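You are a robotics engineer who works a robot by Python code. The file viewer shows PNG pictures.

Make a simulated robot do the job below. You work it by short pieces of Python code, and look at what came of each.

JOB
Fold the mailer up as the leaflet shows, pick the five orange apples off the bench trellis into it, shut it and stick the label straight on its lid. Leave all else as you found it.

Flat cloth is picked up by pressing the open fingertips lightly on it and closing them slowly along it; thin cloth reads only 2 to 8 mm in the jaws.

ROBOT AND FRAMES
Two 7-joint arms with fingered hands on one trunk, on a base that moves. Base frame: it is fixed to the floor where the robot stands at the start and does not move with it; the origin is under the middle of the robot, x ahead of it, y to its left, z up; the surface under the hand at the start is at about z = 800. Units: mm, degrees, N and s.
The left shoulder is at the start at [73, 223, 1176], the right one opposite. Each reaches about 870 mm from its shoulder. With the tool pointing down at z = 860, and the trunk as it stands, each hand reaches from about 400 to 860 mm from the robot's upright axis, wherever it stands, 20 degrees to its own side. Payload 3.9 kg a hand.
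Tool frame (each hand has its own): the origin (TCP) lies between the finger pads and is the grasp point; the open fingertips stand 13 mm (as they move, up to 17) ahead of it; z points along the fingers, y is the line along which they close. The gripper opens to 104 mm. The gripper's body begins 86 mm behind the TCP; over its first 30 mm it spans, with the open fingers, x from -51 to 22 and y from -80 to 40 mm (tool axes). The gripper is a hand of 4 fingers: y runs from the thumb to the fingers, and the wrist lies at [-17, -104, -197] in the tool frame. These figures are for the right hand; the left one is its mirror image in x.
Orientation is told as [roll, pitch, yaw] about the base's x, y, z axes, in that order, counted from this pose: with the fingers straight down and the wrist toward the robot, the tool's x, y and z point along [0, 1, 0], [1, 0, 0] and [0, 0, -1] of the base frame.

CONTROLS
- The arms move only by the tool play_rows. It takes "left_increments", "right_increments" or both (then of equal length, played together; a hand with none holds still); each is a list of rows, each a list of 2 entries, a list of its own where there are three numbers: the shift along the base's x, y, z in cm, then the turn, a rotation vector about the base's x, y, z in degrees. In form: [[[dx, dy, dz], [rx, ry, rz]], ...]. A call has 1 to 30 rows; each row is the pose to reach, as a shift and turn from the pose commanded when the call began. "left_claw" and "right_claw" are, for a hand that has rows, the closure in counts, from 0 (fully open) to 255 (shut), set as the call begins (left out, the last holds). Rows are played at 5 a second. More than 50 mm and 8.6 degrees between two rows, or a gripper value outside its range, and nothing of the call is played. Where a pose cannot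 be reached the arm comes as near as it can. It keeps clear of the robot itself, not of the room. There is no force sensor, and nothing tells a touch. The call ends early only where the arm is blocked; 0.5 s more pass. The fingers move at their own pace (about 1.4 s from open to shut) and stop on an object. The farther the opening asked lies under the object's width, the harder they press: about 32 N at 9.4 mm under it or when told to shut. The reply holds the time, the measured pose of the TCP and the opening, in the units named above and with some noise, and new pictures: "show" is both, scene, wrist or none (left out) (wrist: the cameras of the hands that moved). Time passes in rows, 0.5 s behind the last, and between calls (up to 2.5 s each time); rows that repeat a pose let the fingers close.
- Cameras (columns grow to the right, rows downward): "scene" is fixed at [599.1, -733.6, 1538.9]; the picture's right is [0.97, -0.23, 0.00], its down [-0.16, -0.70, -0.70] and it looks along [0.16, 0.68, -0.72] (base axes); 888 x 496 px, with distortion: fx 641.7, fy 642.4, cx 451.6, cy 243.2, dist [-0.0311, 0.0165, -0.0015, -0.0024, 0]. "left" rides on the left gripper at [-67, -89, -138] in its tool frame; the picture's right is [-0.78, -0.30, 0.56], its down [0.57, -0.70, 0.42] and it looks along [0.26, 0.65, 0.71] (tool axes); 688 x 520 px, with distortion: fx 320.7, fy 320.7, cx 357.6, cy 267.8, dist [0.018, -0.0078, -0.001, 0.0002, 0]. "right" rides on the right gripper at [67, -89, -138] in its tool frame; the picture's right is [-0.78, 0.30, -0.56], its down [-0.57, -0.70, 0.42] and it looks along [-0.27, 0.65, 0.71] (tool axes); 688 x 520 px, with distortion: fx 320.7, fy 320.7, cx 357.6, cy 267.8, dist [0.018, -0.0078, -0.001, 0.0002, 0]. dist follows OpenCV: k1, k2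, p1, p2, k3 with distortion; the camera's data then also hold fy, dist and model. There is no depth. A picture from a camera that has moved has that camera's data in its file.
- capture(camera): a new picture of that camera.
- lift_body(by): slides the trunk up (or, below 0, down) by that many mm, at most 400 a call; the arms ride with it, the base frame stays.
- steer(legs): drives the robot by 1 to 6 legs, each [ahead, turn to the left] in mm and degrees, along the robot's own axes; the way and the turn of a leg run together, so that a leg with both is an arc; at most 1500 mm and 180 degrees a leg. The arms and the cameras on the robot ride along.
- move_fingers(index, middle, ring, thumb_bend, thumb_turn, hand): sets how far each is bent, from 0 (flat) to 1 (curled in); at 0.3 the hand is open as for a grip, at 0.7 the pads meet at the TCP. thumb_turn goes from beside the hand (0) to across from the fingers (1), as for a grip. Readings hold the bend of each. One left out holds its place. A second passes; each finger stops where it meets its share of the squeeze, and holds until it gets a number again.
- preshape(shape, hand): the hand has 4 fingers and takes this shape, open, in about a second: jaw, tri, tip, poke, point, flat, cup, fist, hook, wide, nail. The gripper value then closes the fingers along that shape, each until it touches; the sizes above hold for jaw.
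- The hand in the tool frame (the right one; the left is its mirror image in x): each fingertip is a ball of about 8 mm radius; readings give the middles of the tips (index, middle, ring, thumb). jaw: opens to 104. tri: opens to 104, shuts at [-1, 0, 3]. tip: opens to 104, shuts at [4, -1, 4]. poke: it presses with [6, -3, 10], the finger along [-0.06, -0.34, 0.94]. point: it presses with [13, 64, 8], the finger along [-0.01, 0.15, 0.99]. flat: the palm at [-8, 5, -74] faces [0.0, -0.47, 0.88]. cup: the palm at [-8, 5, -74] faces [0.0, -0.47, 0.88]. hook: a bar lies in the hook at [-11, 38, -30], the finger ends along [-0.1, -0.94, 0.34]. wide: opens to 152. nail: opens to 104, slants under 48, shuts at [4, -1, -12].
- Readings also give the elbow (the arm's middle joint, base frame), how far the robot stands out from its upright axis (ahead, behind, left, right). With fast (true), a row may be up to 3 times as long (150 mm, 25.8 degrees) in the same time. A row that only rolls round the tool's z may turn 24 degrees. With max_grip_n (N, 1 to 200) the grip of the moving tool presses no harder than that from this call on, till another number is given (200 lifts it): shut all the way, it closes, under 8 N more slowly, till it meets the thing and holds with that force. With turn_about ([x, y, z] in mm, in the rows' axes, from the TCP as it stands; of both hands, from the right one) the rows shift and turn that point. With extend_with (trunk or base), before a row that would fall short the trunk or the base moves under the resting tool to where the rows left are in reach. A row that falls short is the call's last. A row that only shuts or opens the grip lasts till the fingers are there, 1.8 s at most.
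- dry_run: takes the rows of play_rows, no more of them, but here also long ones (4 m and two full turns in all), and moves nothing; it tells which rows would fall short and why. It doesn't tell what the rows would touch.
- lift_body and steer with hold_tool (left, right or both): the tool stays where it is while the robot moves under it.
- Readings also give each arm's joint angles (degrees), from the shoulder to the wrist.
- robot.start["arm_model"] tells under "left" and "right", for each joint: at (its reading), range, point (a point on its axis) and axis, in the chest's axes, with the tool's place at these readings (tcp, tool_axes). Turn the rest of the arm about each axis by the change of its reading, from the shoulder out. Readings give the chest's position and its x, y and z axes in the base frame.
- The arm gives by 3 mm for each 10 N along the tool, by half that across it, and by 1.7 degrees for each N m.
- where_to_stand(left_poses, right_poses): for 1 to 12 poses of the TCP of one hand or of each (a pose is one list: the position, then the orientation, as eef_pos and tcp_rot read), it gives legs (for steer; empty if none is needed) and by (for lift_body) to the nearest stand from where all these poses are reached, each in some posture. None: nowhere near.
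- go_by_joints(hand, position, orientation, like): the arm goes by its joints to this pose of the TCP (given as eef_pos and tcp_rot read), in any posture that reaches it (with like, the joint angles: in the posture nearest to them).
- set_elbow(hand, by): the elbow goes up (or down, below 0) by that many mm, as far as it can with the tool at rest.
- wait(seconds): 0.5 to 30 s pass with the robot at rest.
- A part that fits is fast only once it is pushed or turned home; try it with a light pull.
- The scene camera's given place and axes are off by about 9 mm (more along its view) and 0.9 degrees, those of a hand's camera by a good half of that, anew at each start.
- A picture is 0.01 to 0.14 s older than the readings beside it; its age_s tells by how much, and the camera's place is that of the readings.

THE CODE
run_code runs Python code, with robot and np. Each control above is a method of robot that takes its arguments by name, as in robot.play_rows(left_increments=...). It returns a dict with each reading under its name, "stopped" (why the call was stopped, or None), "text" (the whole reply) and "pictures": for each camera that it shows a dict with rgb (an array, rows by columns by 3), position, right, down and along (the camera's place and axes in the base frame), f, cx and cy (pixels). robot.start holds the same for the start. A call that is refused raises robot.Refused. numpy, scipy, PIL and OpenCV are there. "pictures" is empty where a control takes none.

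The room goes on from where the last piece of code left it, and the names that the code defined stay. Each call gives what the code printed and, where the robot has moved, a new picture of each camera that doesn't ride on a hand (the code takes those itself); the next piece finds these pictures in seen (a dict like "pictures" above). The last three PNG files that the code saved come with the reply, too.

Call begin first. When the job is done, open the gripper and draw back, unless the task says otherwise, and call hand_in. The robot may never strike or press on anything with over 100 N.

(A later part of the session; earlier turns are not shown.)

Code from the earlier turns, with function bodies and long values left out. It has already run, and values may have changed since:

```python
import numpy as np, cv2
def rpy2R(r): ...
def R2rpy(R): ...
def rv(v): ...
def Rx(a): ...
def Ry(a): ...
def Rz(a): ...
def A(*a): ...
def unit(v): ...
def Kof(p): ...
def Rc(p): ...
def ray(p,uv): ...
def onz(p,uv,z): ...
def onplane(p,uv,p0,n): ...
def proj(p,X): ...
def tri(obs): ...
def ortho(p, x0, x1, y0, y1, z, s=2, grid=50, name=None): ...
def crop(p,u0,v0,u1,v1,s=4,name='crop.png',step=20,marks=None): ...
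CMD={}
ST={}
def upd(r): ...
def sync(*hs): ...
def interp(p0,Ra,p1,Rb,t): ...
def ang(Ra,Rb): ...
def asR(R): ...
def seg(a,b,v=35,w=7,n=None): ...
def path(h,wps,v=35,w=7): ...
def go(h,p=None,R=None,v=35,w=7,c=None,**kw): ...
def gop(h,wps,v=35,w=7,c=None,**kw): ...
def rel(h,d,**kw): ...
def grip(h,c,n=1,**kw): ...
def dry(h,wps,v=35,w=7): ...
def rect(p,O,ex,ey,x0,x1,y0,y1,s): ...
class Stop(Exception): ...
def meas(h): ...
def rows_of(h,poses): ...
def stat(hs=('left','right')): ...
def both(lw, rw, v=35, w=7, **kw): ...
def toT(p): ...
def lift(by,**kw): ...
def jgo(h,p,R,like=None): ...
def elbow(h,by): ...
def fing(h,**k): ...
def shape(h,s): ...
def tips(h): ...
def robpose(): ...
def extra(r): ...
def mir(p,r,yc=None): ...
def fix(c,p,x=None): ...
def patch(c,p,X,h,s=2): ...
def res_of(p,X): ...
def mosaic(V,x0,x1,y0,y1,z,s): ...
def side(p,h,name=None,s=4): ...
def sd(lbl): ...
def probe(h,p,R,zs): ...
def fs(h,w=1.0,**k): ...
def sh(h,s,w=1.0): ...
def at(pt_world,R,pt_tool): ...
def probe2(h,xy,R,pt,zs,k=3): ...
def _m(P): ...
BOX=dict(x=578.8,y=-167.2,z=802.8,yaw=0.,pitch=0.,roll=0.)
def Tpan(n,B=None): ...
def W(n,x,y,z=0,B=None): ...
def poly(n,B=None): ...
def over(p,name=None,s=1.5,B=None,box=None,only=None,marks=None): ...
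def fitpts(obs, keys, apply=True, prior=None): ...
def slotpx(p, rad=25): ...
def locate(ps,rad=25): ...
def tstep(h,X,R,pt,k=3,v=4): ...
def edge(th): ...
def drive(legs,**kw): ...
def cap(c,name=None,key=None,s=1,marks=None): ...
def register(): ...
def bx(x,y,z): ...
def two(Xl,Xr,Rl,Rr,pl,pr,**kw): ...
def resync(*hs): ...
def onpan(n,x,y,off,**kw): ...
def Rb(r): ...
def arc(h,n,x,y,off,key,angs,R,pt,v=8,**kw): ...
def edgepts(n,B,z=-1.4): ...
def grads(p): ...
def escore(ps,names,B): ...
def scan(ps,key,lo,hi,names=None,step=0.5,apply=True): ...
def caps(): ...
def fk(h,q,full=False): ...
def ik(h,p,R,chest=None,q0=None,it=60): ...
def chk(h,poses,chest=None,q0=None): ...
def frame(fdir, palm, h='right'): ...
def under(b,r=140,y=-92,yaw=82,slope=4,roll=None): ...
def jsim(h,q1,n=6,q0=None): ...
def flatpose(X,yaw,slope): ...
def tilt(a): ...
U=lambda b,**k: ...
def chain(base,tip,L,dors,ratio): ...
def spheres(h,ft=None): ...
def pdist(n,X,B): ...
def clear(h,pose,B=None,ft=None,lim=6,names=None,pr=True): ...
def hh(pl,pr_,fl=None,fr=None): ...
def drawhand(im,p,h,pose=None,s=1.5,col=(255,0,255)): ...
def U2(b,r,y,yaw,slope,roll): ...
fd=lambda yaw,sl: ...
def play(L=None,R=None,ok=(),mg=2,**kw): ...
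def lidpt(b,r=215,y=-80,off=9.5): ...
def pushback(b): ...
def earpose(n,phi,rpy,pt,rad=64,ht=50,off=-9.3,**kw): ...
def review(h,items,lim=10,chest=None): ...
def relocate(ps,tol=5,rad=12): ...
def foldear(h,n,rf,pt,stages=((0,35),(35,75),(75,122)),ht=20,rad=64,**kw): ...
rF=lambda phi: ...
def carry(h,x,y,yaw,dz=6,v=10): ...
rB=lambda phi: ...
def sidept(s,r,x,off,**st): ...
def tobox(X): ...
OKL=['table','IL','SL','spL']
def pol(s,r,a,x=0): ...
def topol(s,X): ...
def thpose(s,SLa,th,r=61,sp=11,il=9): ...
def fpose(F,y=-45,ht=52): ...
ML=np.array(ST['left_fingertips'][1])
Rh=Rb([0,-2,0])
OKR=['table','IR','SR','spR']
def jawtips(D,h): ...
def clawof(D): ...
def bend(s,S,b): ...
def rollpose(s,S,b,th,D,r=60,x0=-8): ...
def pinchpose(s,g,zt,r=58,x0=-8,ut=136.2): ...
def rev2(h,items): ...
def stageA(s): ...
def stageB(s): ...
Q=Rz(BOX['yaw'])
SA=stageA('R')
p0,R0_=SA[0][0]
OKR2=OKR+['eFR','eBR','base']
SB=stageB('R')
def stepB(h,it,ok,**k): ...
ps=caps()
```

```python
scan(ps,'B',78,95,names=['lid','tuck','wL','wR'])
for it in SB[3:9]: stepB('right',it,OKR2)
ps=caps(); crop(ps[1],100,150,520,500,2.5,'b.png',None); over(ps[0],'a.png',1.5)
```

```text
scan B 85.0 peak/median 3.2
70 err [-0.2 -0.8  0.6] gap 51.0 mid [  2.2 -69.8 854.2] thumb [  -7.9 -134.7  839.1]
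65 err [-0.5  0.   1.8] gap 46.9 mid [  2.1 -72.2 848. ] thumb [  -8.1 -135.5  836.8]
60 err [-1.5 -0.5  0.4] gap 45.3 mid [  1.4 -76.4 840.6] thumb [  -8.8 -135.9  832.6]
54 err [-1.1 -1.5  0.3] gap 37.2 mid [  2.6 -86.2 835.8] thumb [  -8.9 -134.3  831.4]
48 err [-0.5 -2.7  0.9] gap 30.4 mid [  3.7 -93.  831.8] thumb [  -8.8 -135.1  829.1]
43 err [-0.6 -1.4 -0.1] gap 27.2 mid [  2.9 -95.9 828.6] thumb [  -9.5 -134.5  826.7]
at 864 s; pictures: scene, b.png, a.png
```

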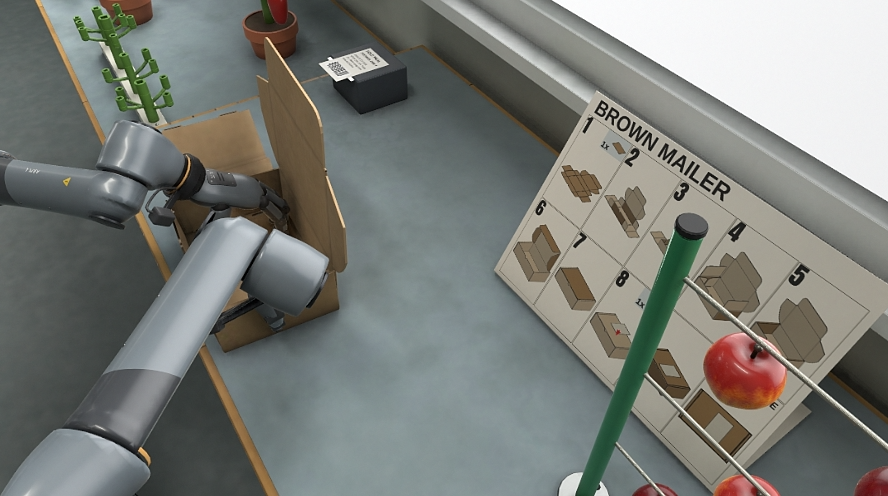

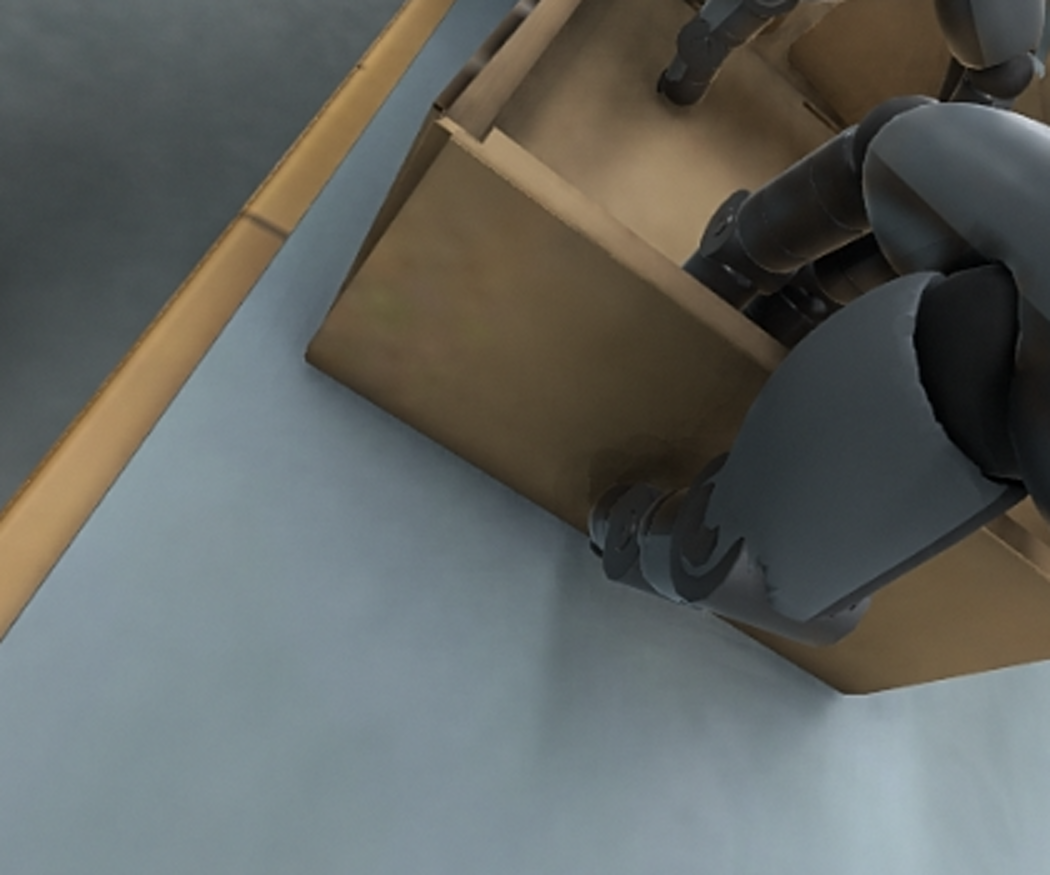

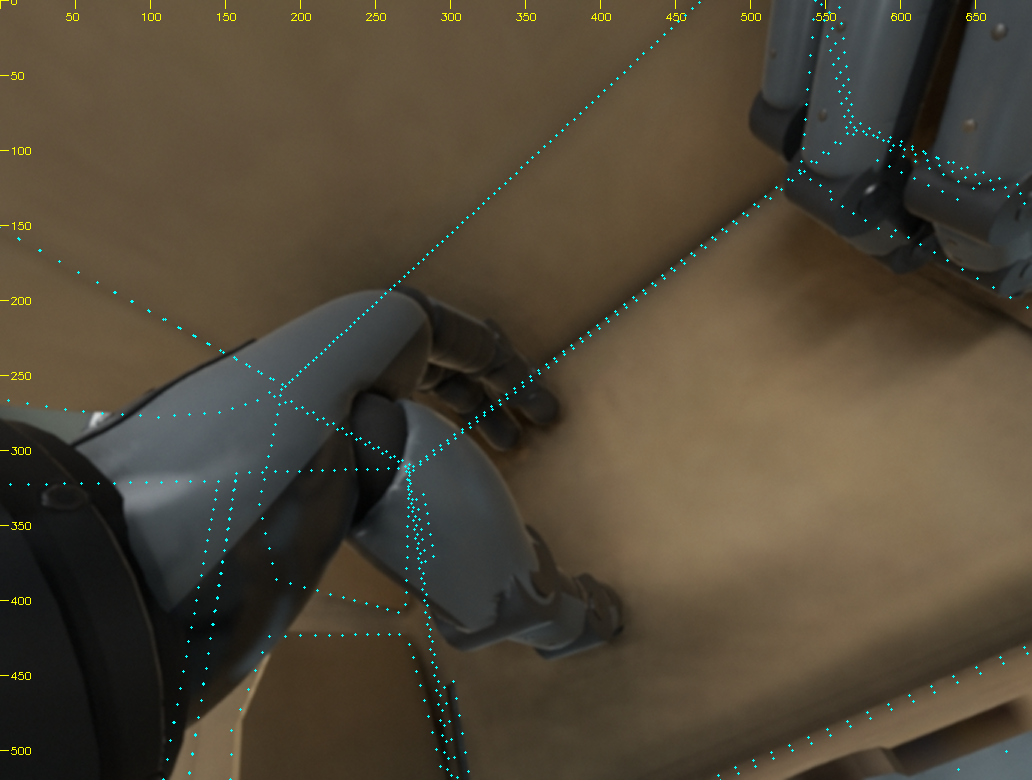

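```python
for it in SB[9:]: stepB('right',it,OKR2)
grip('right',255,n=3,max_grip_n=30,ok='all'); print(tobox(tips('right')[0]),tobox(tips('right')[1]),tobox(tips('right')[2]),tobox(tips('right')[3]))
ps=caps(); crop(ps[1],100,150,520,500,2.5,'b.png',None); over(ps[0],'a.png',1.5)
```

```text
37 err [-0.4  0.8  1.6] gap 25.1 mid [  2.7 -97.6 827.5] thumb [  -9.5 -135.   827. ]
31 err [0.  2.5 3.2] gap 21.6 mid [  2.8 -98.7 827.5] thumb [  -8.4 -133.5  827.4]
26 err [0.2 3.1 4.7] gap 18.7 mid [   3.4 -102.3  827.7] thumb [  -6.2 -134.6  828.6]
  R p=[ 423.4 -308.4  829. ] rpy=[-0.4  0.4 84.5] err=[-1.   1.5  3. ] aerr=0.6 gap=17.3 j=[45, 52, -51, 97, 92, -62, -45] elb=[135, -604, 1066] t=867.6
[ -17.  -106.6  825.9] [   2.1 -105.1  826.8] [  21.3 -106.2  829. ] [  -8.8 -134.2  828.1]
at 868 s; pictures: scene, b.png, a.png
```

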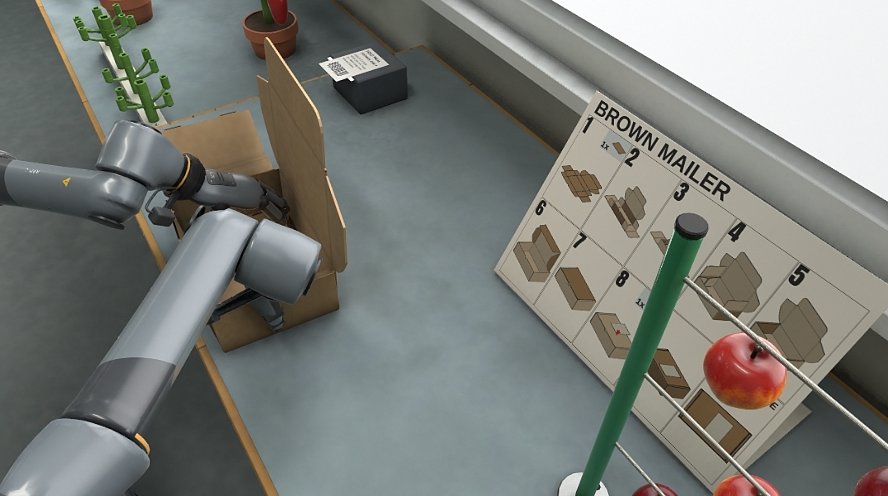

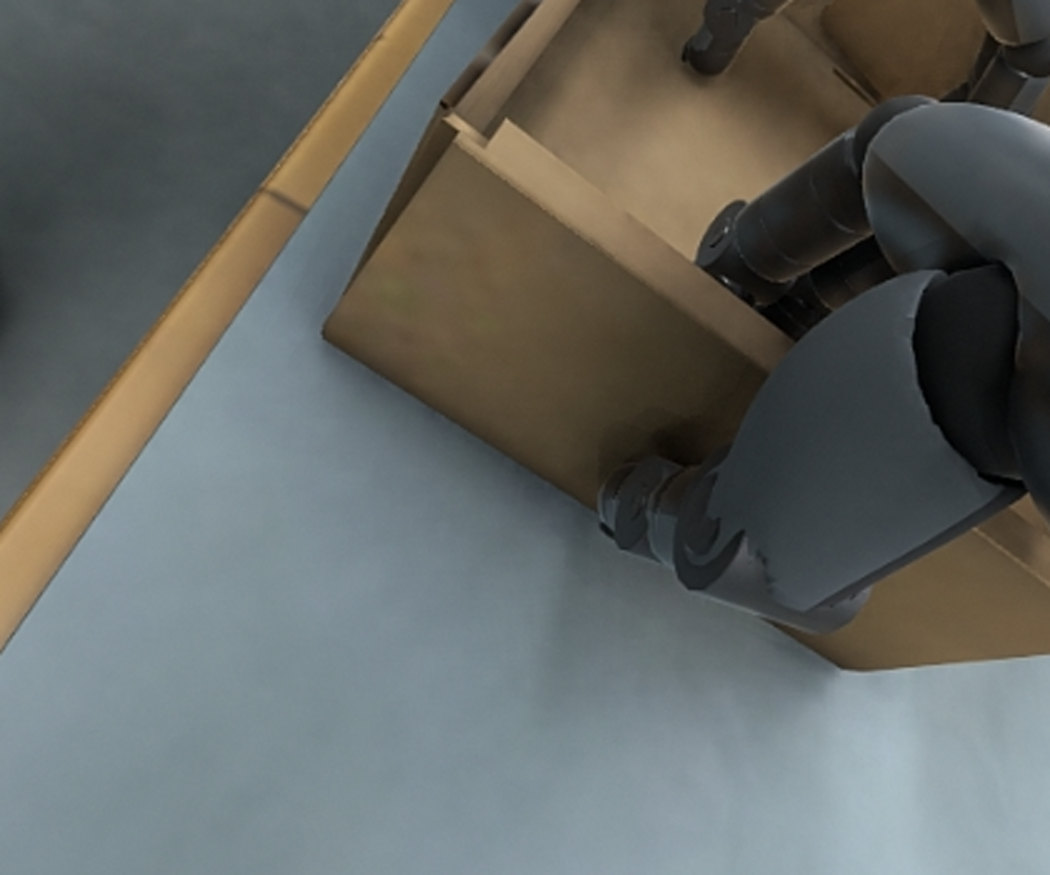

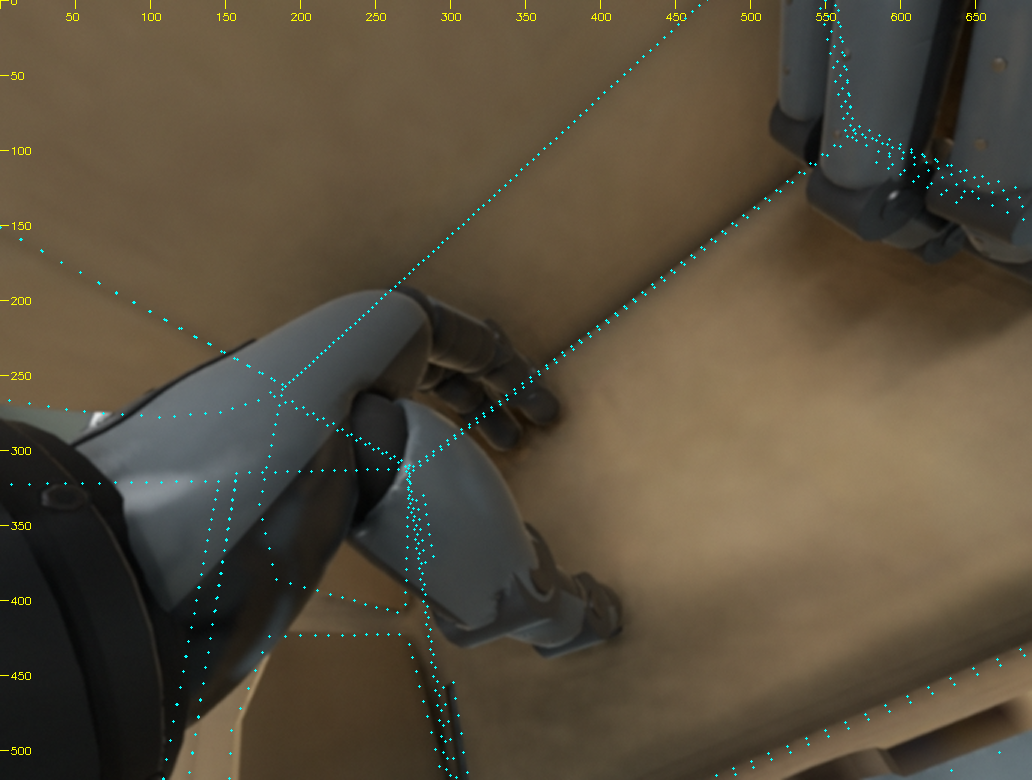

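```python
def tp(h): t=tips(h); print('gap',ST[h+'_finger_gap'],*[tobox(x) for x in t],'err',meas(h)[0]-CMD[h][0])
rel('right',[0,0,4],v=2,ok='all',quiet=True); tp('right')
grip('right',255,n=4,max_grip_n=45,ok='all',quiet=True); tp('right')
ps=caps(); crop(ps[1],100,150,520,500,2.5,'b.png',None); crop(ps[0],480,0,688,260,4,'a.png',None)
```

```text
gap 16.4 [ -16.  -106.2  826.5] [   3.5 -106.   826.7] [  23.1 -104.9  831. ] [  -8.  -131.8  828.4] err [ 0.1  1.8 -0.5]
gap 10.1 [ -16.9 -113.2  826.4] [   1.4 -113.1  827.4] [  22.5 -111.2  830.9] [  -8.3 -133.4  829. ] err [-0.9 -1.2 -0.5]
at 870 s; pictures: scene, b.png, a.png
```

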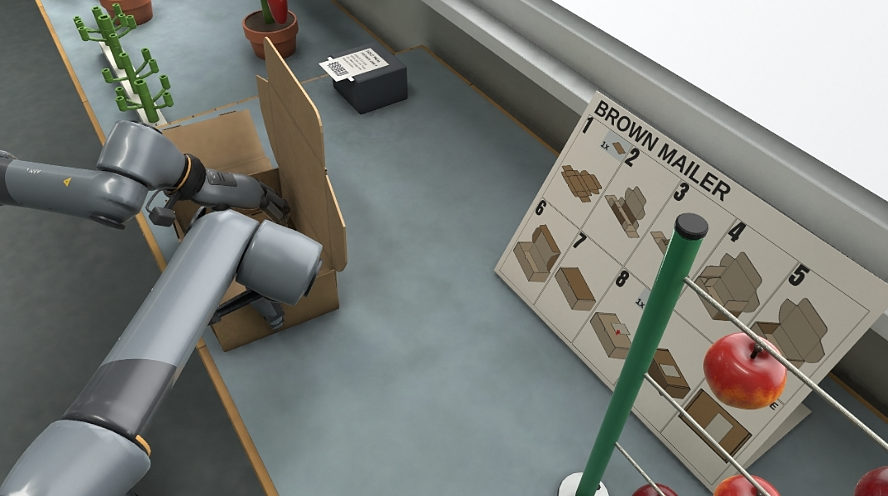

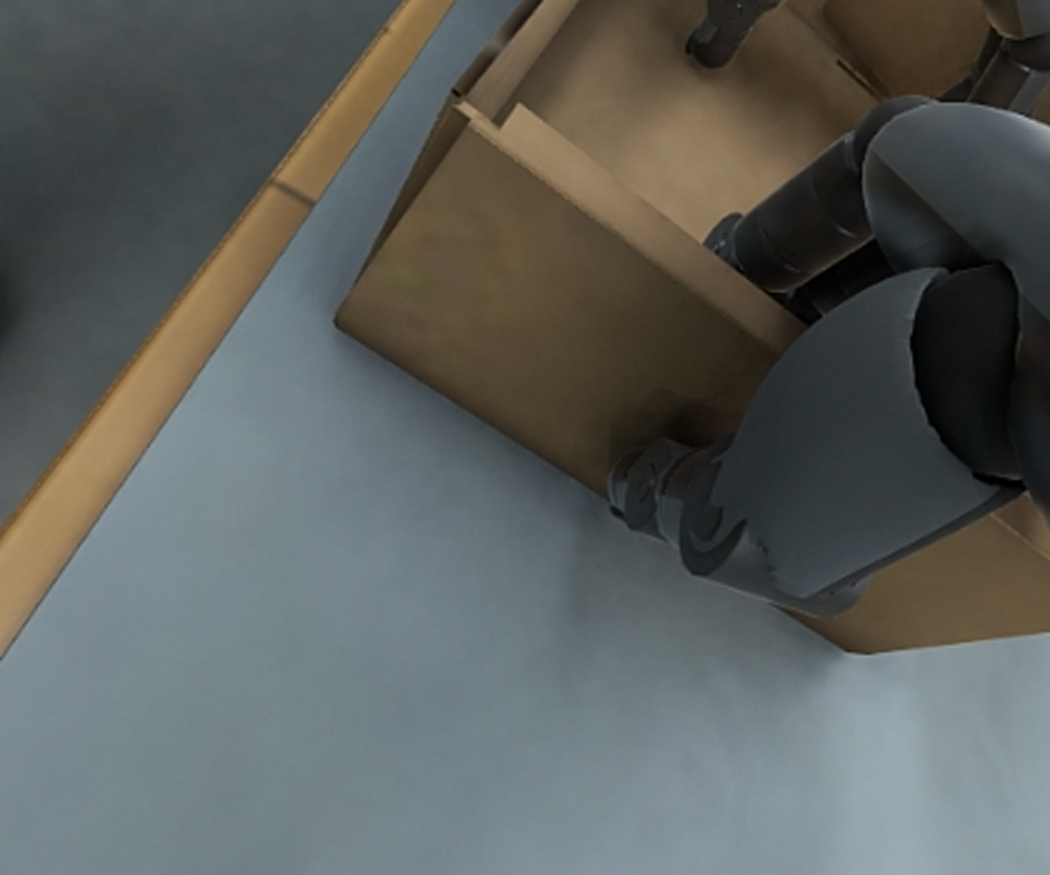

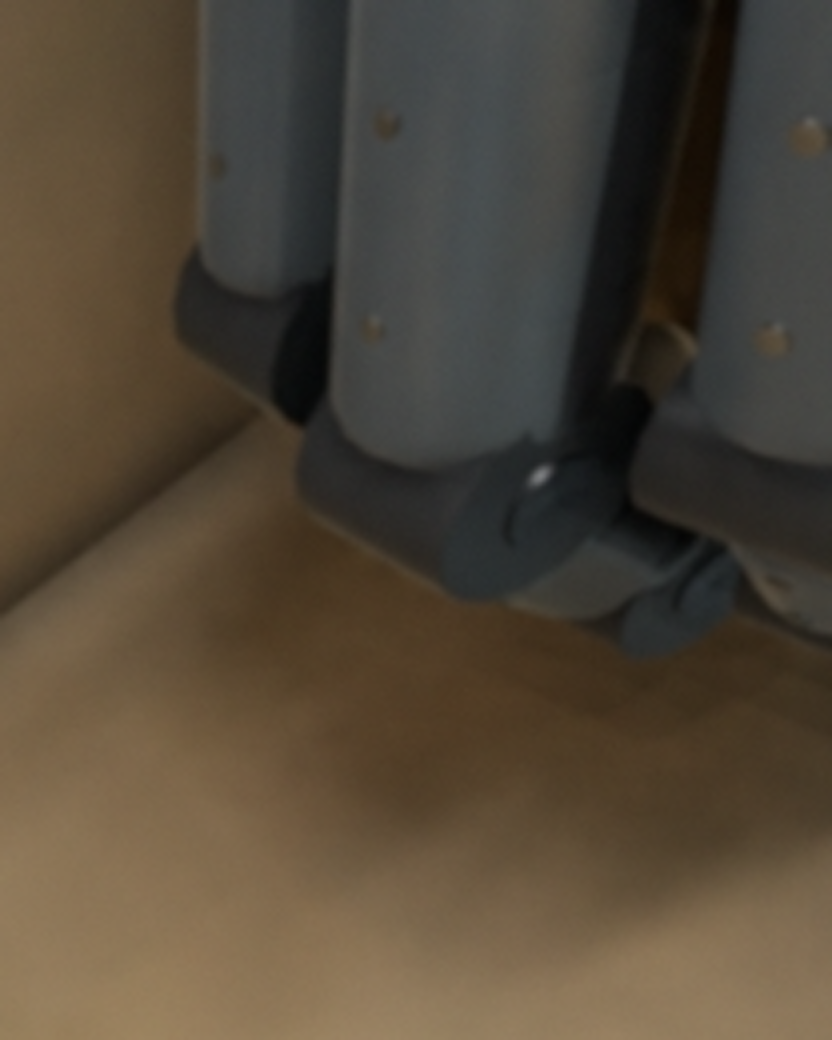

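```python
rel('right',[0,0,-5],v=2,ok='all',quiet=True); tp('right')
rel('right',[0,0,2],v=2,ok='all',quiet=True)
grip('right',205,n=3,max_grip_n=200,ok='all',quiet=True); tp('right')
grip('right',150,n=3,ok='all',quiet=True); tp('right')
ps=caps(); crop(ps[1],100,150,520,500,2.5,'b.png',None); over(ps[0],'a.png',1.5)
```

```text
gap 10.3 [ -15.8 -113.   824.7] [   2. -113.  826.] [  23.1 -111.2  829.5] [  -7.8 -133.3  827.5] err [-0.4 -1.2  3. ]
gap 19.1 [ -15.5 -103.9  823.8] [   3.5 -104.3  823.5] [  23.  -104.2  828.2] [  -8.1 -140.9  825.7] err [0.1 0.6 1.3]
gap 40.1 [-17.7 -92.4 824.7] [  2.8 -93.1 823.5] [ 23.3 -92.7 827.3] [  -7.7 -152.3  825.5] err [-0.2  0.6  1.3]
at 875 s; pictures: scene, b.png, a.png
```

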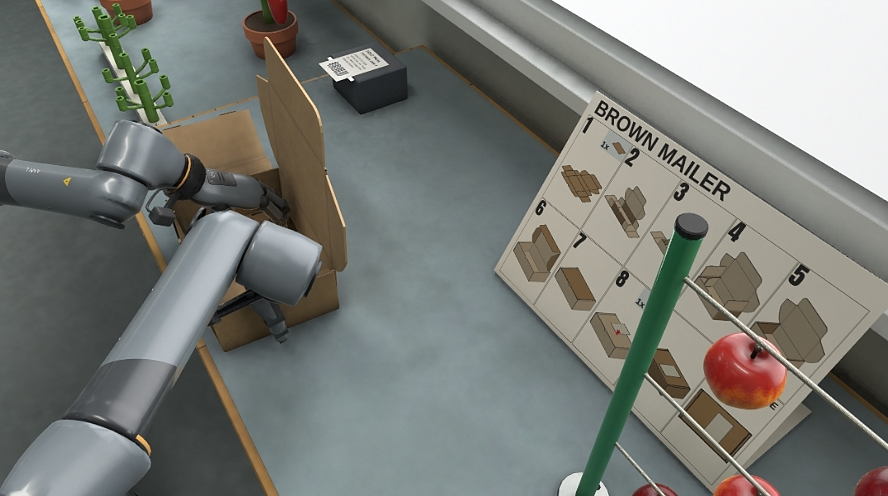

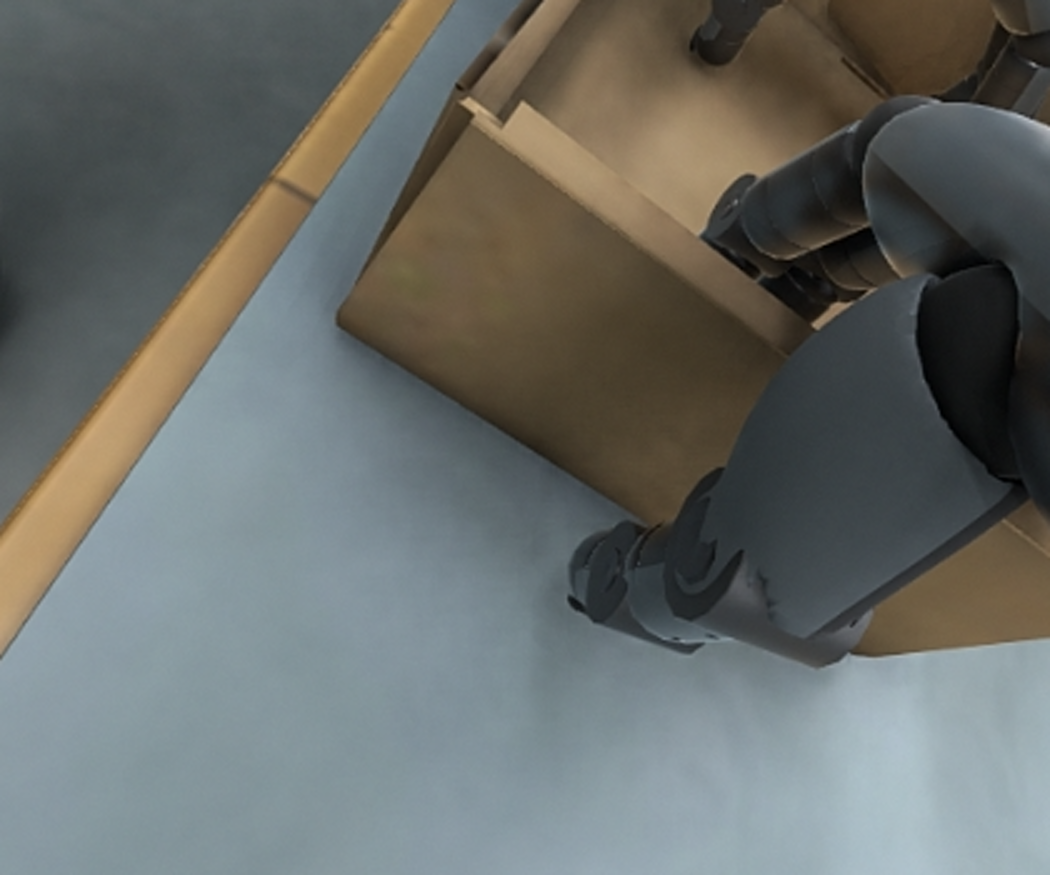

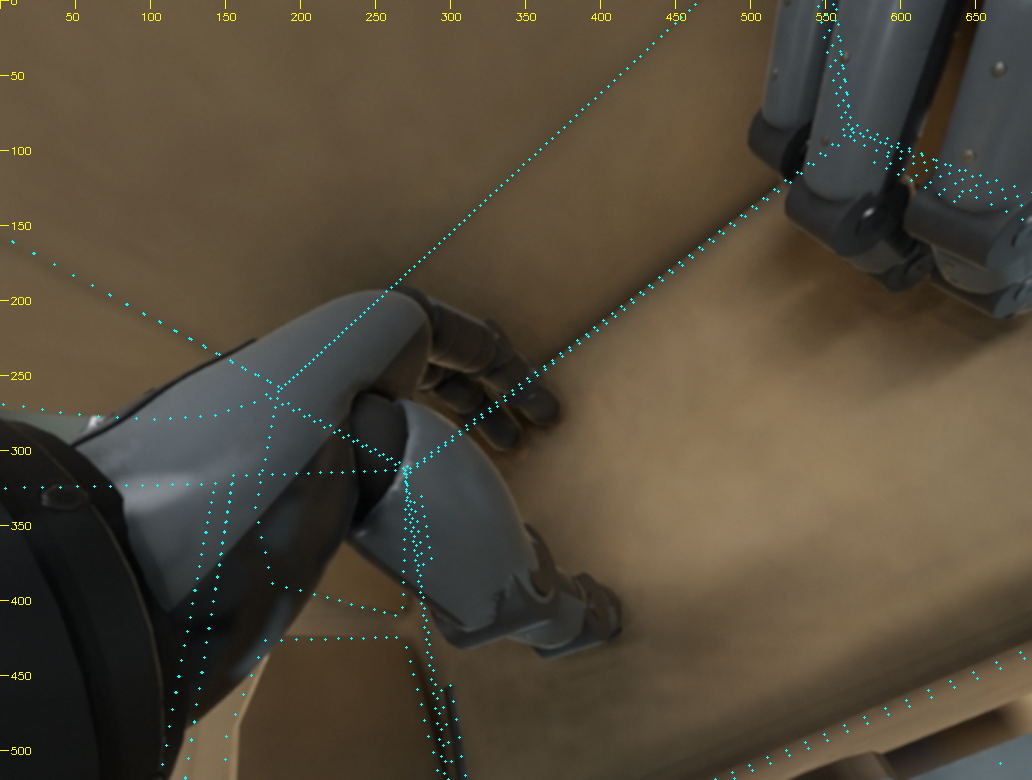

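```python
BOX.update(SR=90,spR=90,IR=90,eFR=90,eBR=90)
rel('right',[0,0,100],v=15,ok=OKR2)
rel('right',Rz(BOX['yaw'])@A(-10,-90,30),v=25)
ps=caps(); scan(ps,'B',78,95,names=['lid','tuck','wL','wR']); scan(ps,'F',78,95,names=['F'])
crop(ps[0],480,0,688,260,4,'a.png',None); over(ps[1],'b.png',1.5); crop(ps[2],160,100,380,380,4,'c.png',None)
```

```text
R p=[ 423.1 -309.4  926.7] rpy=[-0.1  0.8 84.5] err=[-1.3  0.6 -0.3] aerr=0.1 gap=40.1 j=[51, 58, -46, 104, 98, -69, -38] elb=[145, -613, 1104] t=876.6
  R p=[ 406.4 -397.6  955.7] rpy=[-0.1  0.8 84.5] err=[ 0.5  1.  -1.3] aerr=0.1 gap=40.1 j=[46, 70, -38, 106, 108, -73, -46] elb=[96, -655, 1133] t=877.9
scan B 86.5 peak/median 3.0
scan F 85.0 peak/median 1.8
at 878 s; pictures: scene, a.png, b.png, c.png
```

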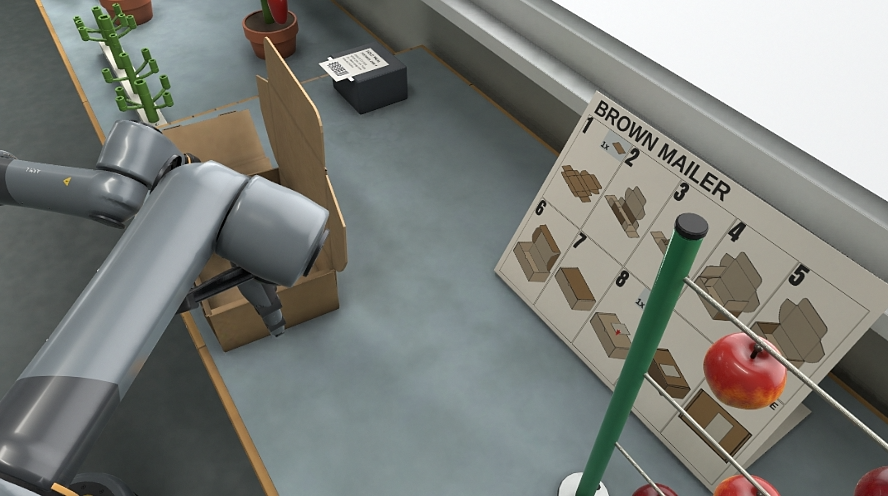

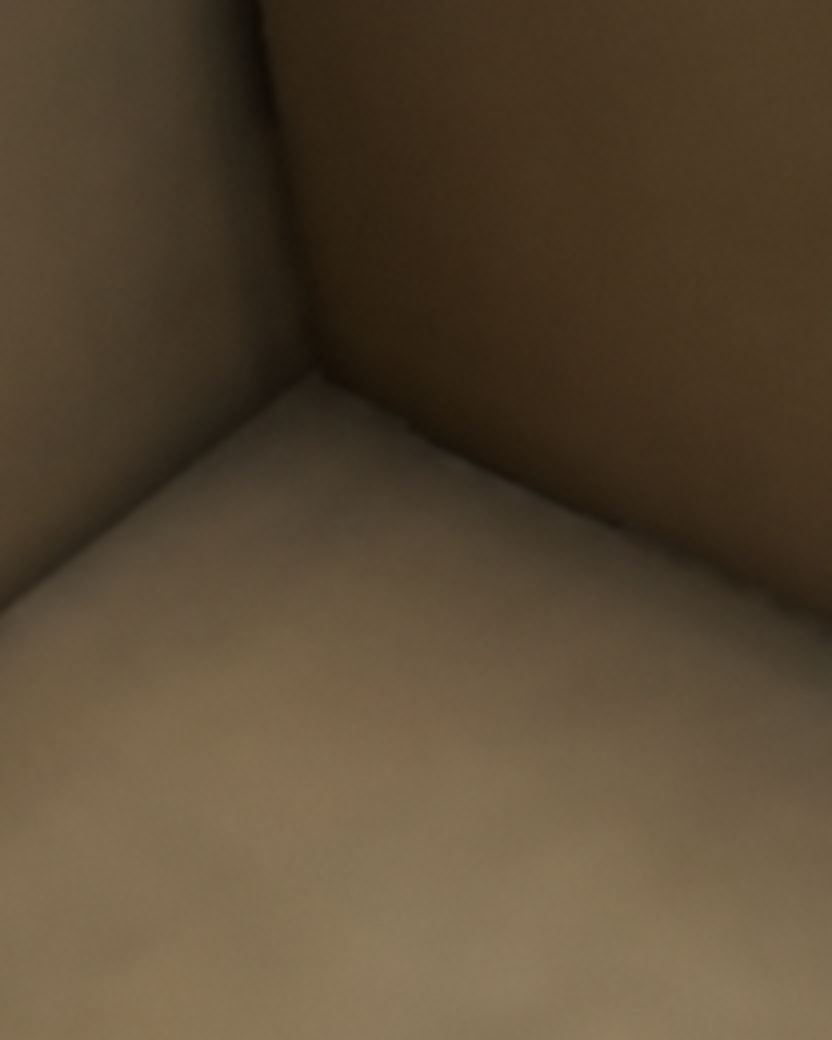

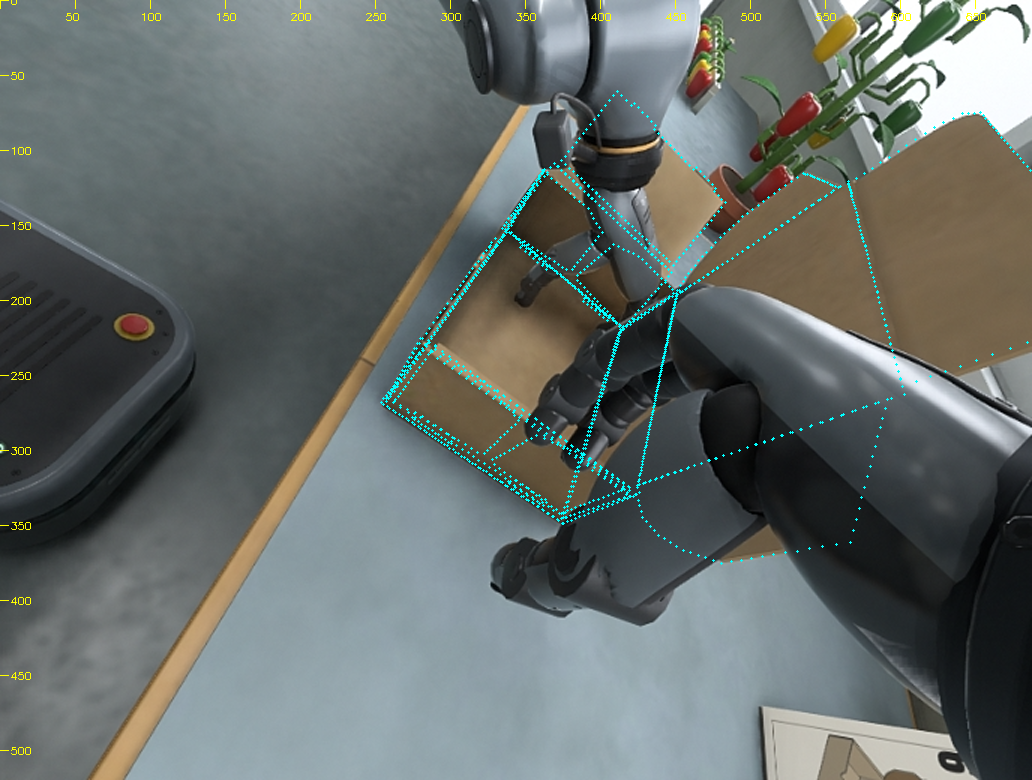

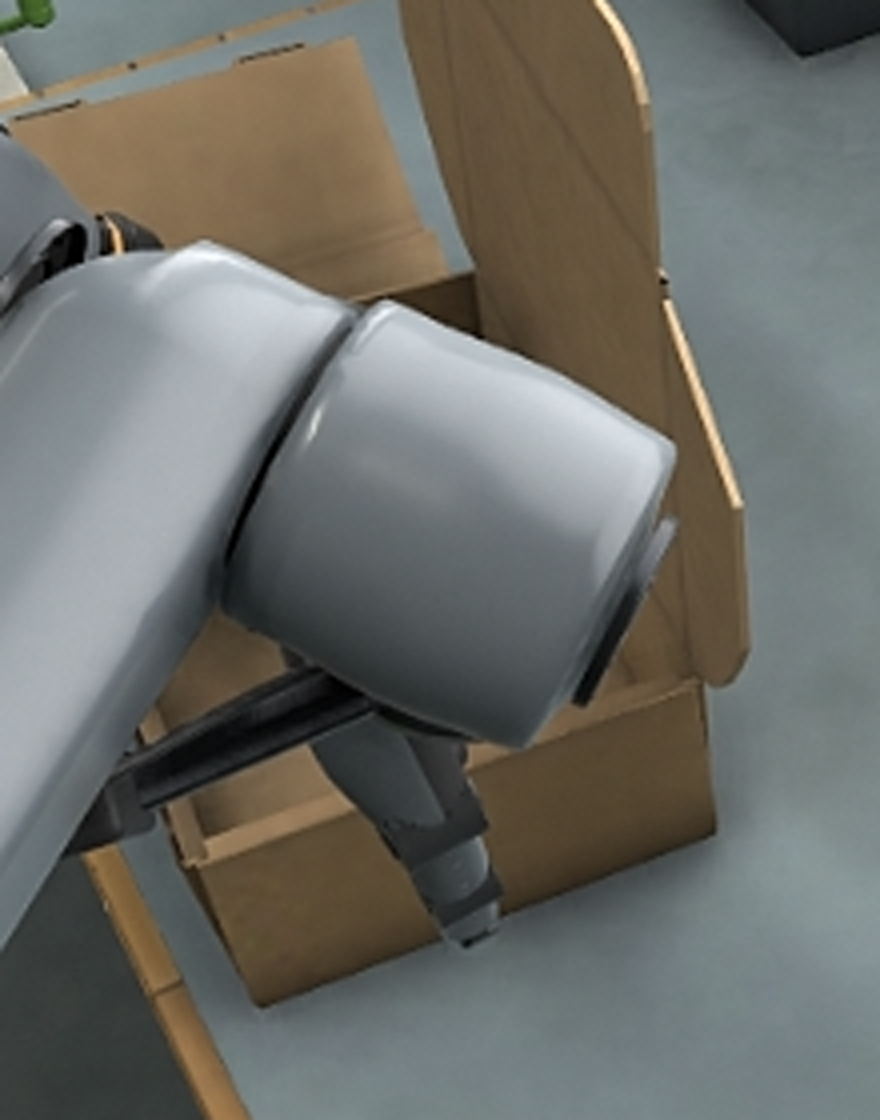

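```python
rel('left',[0,0,12],v=3,ok='all',quiet=True)
rel('left',Rz(BOX['yaw'])@A(-15,-15,170),v=25,ok=['base'],quiet=True)
gop('left',[(A(430,-20,1010),Rb([0,-15,-40])),(bx(-8,290,990),Rb([0,-36,-90]))],v=25)
grip('left',0,n=3,quiet=True); grip('right',90,n=3,quiet=True)
MR=np.array(ST['right_fingertips'][1]); print(MR)
Rh=Rb([0,-2,0]); h1=at(bx(40,-55,930),Rh,MR); h2=at(bx(50,-55,830),Rh,MR)
review('right',[(h1,{}),(h2,{})],lim=15)
gop('right',[(A(400,-330,950),Rb([0,-2,40])),h1],v=25)
ps=caps(); relocate(ps); over(ps[0],'a.png',1.5); over(ps[1],'b.png',1.5)
```

```text
L p=[462.5 101.1 989.8] rpy=[  0.2 -36.1 -95.7] err=[-1.2  0.4 -0.2] aerr=0.2 gap=66.8 j=[45, 43, 3, 55, 112, -111, -77] elb=[163, 196, 1061] t=884.8
[-10.8  41.7   3.9]
{}  | L.idx3-R.cam=211 | q [ 65  49 -73 117  36 -84  89] 
{} B:mid1=10 lid:mid1=12 | L.idx3-R.cam=207 | q [ 57  43 -79 107  25 -75  92] 
  R p=[ 437.4 -233.5  932.7] rpy=[-0.  -1.9 -5.4] err=[-0.6 -0.9  0.3] aerr=0.1 gap=69.4 j=[51, 40, -59, 115, 27, -91, 79] elb=[172, -546, 1057] t=896.1
slots 1
at 896 s; pictures: scene, a.png, b.png
```

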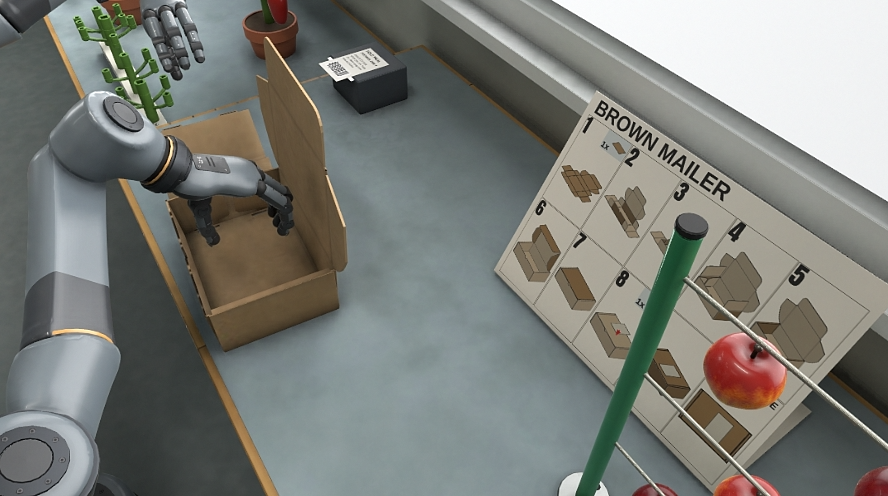

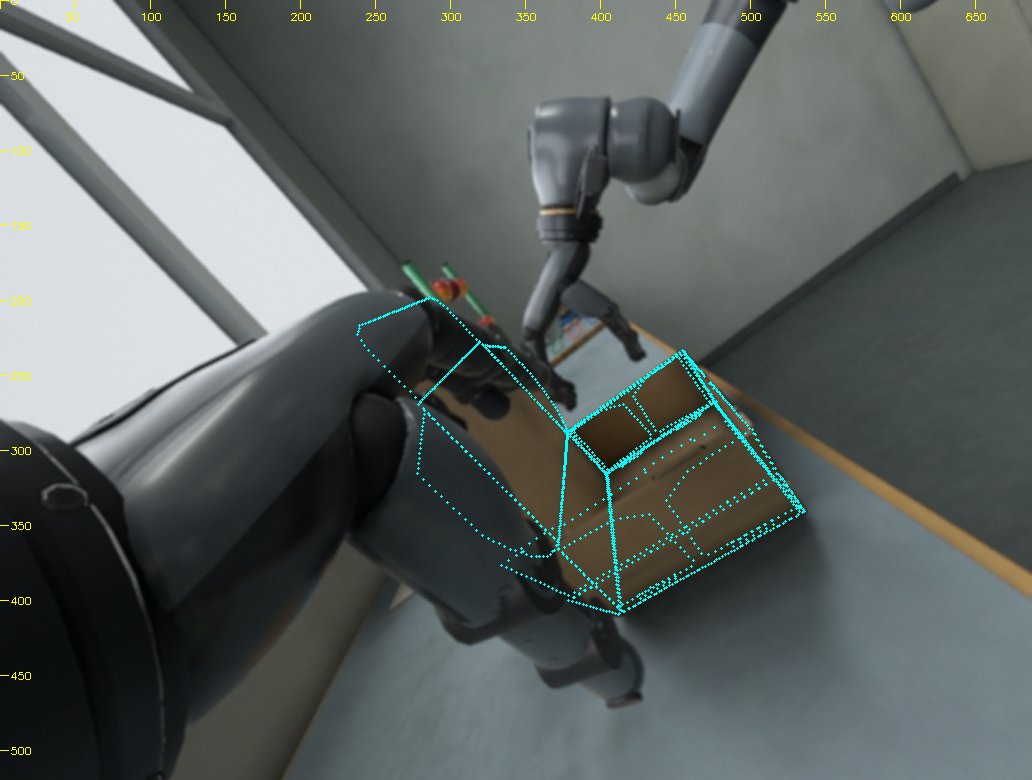

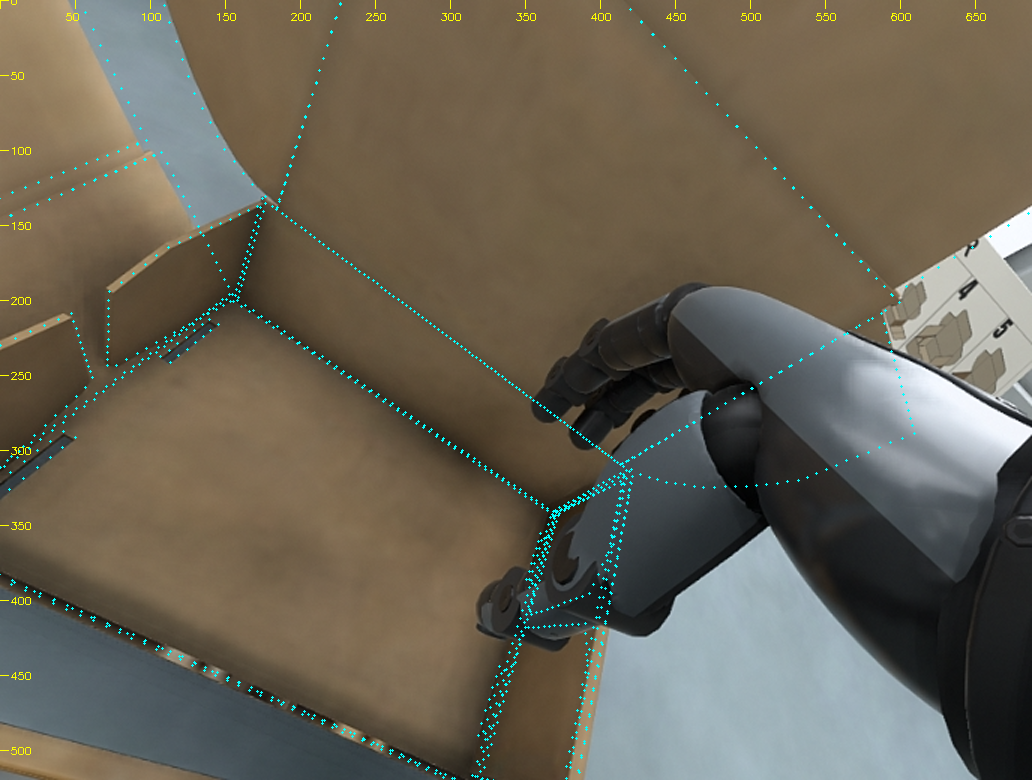

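```python
scan(ps,'SL',42,60,names=['SL','IL']); scan(ps,'B',80,92,names=['lid','tuck','wL','wR'])
go('right',*h2,v=20,quiet=True)
go('right',*at(bx(50,-55,813),Rh,MR),v=5,ok=['base'],quiet=True)
go('right',*at(bx(50,-55,805),Rh,MR),v=2,ok=['base'])
def stageA(s): return [rollpose(s,S,b,th,120,r=r) for S,b,th,r in ((45,2,40,68),(60,10,38,66),(75,13,36,63),(90,15,33,60),(91,35,30,60),(91,55,27,60),(91,75,25,60),(91,88,25,60))]
SA=stageA('L'); SB=stageB('L')
Q=Rz(BOX['yaw']); p0,R0_=SA[0][0]; pre=[(p0+Q@A(0,18,70),R0_),(p0+Q@A(0,18,5),R0_)]
chk('left',pre+[SA[0][0]]); rev2('left',SA+SB[::3]); print(dry('left',pre+[x[0] for x in SA]))
C,r_,nm=spheres('left'); X=pre[1][0]+C@pre[1][1].T; d=np.linalg.norm(X-A(427,346,853),axis=1)-r_; print(d.min(),nm[d.argmin()], 'ymax',(X[:,1]+r_).max())
```

```text
scan SL 54.0 peak/median 1.2
scan B 86.5 peak/median 2.2
  R p=[ 447.8 -233.1  815.8] rpy=[ 0.4 -1.4 -5.1] err=[-0.2  0.4  8.4] aerr=0.8 gap=66.5 j=[45, 37, -68, 103, 17, -77, 82] elb=[153, -541, 1019] t=902.7
  l p=[465 116 939] q=[  54   46  -17   31  123 -111  -94] e=0/0 elb=[ 183  191 1099] wrist=[ 502  320 1022]
  l p=[465 116 874] q=[  49   36   10   31   94 -114  -98] e=10/2 elb=[ 180  168 1059] wrist=[485 318 966]
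  l p=[463  98 869] q=[  48   34   11   34   94 -114  -97] e=9/1 elb=[ 179  161 1049] wrist=[489 301 958]
{'SL': 45, 'spL': 1, 'IL': 1} [] IL:mid3=-3 | L.idx3-R.cam=206 | table:th3=3 | q [  53   34   10   24   91 -114 -102] e=4
{'SL': 60, 'spL': 6, 'IL': 4} [] IL:mid3=-0 | L.idx3-R.cam=165 | table:th3=3 | q [  43   44  -16   50  122 -100  -90] 
{'SL': 75, 'spL': 8, 'IL': 5} [] IL:mid3=0 | L.idx3-R.cam=128 | table:th3=3 | q [ 39  44 -14  64 121 -94 -82] 
{'SL': 90, 'spL': 9, 'IL': 6} [] IL:mid3=0 | L.idx3-R.cam=94 | table:th3=3 | q [ 37  42 -15  73 117 -89 -76] 
{'SL': 91, 'spL': 21, 'IL': 14} [] IL:mid3=0 | L.idx3-R.cam=76 | table:th3=3 | q [ 37  42 -18  77 114 -86 -73] 
{'SL': 91, 'spL': 33, 'IL': 22} [] IL:mid3=0 | L.idx3-R.cam=67 | table:th3=3 | q [ 37  42 -20  80 111 -83 -72] 
{'SL': 91, 'spL': 45, 'IL': 30} [] IL:mid3=0 | L.idx3-R.cam=67 | table:th3=3 | q [ 37  41 -23  80 109 -81 -71] 
{'SL': 91, 'spL': 53, 'IL': 35} [] IL:mid3=0 | L.idx3-R.th1=70 | table:th3=3 | q [ 37  39 -23  79 108 -81 -73] 
{'SL': 90, 'spL': 54, 'IL': 36} [83. 29.] eFL:th3=-2 IL:mid3=0 SL:th3=1 eBL:th3=7 | L.idx1-R.cam=66 | table:th3=3 | q [ 36  37 -21  79 109 -81 -73] 
{'SL': 90, 'spL': 77, 'IL': 51} [70. 14.] eFL:th3=-2 IL:idx3=0 SL:th3=1 eBL:th3=6 | L.mid1-R.th1=68 | table:th3=3 | q [ 40  41 -33  83 101 -76 -66] 
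{'SL': 90, 'spL': 90, 'IL': 60} [54.  6.] eFL:th3=-2 IL:idx3=0 SL:th3=1 eBL:th3=5 | L.mid1-R.th1=75 | table:th3=3 | q [ 44  44 -40  85  97 -73 -62] 
{'SL': 90, 'spL': 90, 'IL': 79} [37.  2.] eFL:th3=-2 IL:idx3=0 SL:th3=1 eBL:th3=5 | L.idx1-R.cam=82 | table:th3=3 | q [ 45  45 -44  85  97 -72 -62] 
left hand would fall short: row 2, 3 (row 2: joint 6 at its end (1 is at the shoulder); short by 32.0 mm and 0.0 degrees; another posture of the arm reaches the last pose; with extend_with the robot looks for a place from which the rows are in reach)
left fingertips at the last pose, as now bent (base frame): [[447.0, 28.0, 894.0], [470.0, 32.0, 894.0], [492.0, 40.0, 897.0], [431.0, 136.0, 846.0]]
74.19206532044791 cam ymax 393.67100349204844
at 903 s; pictures: scene
```

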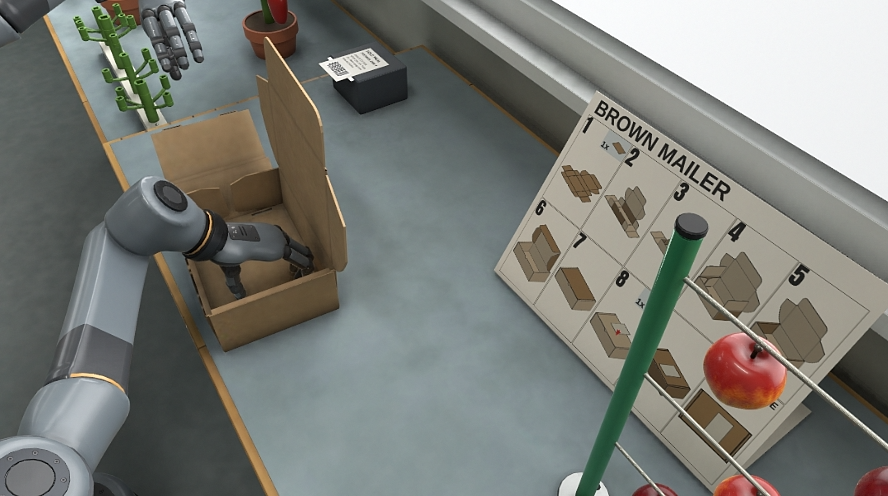

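```python
def rollpose2(s,S,b,th,r,yw,x0=-8):
    h='left' if s=='L' else 'right'; sg=1 if s=='L' else -1; st=bend(s,S,b); T=jawtips(120,h); R=Rb([0,-th,-yw*sg])
    n=Tpan('I'+s,{**BOX,**st})[0][:,2]; p,_=at(sidept(s,r,x0+11,-9.5,**st),R,T[1]); d=((T[:3]-T[1])@R.T)@n
    return (p-n*d.max(),R),st,T
SA=[rollpose2('L',*a) for a in ((45,2,38,68,70),(60,10,38,66,76),(75,13,36,63,84))]+stageA('L')[3:]
p0,R0_=SA[0][0]; pre=[(p0+Q@A(0,18,70),R0_),(p0+Q@A(0,18,5),R0_)]
chk('left',pre+[x[0] for x in SA[:3]]); print(dry('left',pre+[x[0] for x in SA])[:200])
C,r_,nm=spheres('left'); X=pre[1][0]+C@pre[1][1].T; d=np.linalg.norm(X-A(427,346,853),axis=1)-r_; print(d.min(),nm[d.argmin()])
gop('left',pre,v=20)
OKL2=OKL+['eFL','eBL','base']
gop('left',[x[0] for x in SA[:4]],v=7,w=2,ok=OKL2)
BOX.update(SA[3][1]); BOX.update(eFL=89,eBL=89); ps=caps(); over(ps[0],'a.png',1.5); over(ps[1],'b.png',1.5)
gop('left',[x[0] for x in SA[4:6]],v=6,w=2,ok=OKL2)
BOX.update(SA[5][1]); ps=caps(); over(ps[0],'c.png',1.5); print(ST['left_fingertips']); stat()
```

```text
l p=[449 116 937] q=[ 22  47   7  77 116 -87 -72] e=0/0 elb=[  72  236 1008] wrist=[ 414  317 1028]
  l p=[449 116 872] q=[ 23  43   4  69 114 -88 -81] e=0/0 elb=[ 76 222 996] wrist=[414 317 963]
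  l p=[447  98 867] q=[ 21  42   4  72 113 -86 -80] e=0/0 elb=[ 71 217 987] wrist=[412 299 958]
  l p=[448  61 899] q=[ 25  42   0  75 115 -87 -76] e=0/0 elb=[ 86 216 996] wrist=[434 264 989]
  l p=[451  21 914] q=[ 32  43  -8  73 117 -89 -76] e=0/0 elb=[ 114  209 1014] wrist=[ 466  221 1012]
every row is in reach
left fingertips at the last pose, as now bent (base frame): [[447.0, 28.0, 894.0], [470.0, 32.0, 894.0], [492.0, 40.0, 897.0], [431.0, 136.0, 846.0]]
71.05408253898612 wrist
  L p=[447.1 114.3 871.1] rpy=[ -0.  -38.  -75.3] err=[-1.6 -1.6 -1.3] aerr=0.2 gap=97.2 j=[23, 39, 9, 69, 108, -91, -80] elb=[78, 210, 982] t=908.2
  L p=[451.2 -18.1 916.4] rpy=[  0.2 -33.  -95.2] err=[-1.1 -0.7 -0.8] aerr=0.4 gap=94.1 j=[35, 34, -4, 74, 106, -96, -73] elb=[135, 172, 997] t=913.4
  L p=[447.4 -57.  903.2] rpy=[  0.3 -27.  -95.3] err=[-1.2 -0.3  0.3] aerr=0.4 gap=94.2 j=[34, 32, -9, 80, 100, -91, -69] elb=[136, 159, 991] t=916.8
[[-13.5, 59.5, 2.6], [11.2, 61.1, 3.1], [35.2, 59.7, 0.0], [0.3, -59.4, 1.1]]
  L p=[447.4 -57.  903.2] rpy=[  0.3 -27.  -95.3] err=[-1.2 -0.3  0.3] aerr=0.4 gap=94.2 j=[34, 32, -9, 80, 100, -91, -69] elb=[136, 159, 991] t=916.8
  R p=[ 446.8 -233.3  817.3] rpy=[ 0.  -1.2 -5.3] err=[-1.2  0.3  9.9] aerr=0.8 gap=66.8 j=[45, 37, -68, 103, 18, -77, 82] elb=[154, -537, 1015] t=916.8
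at 917 s; pictures: scene, a.png, b.png, c.png
```

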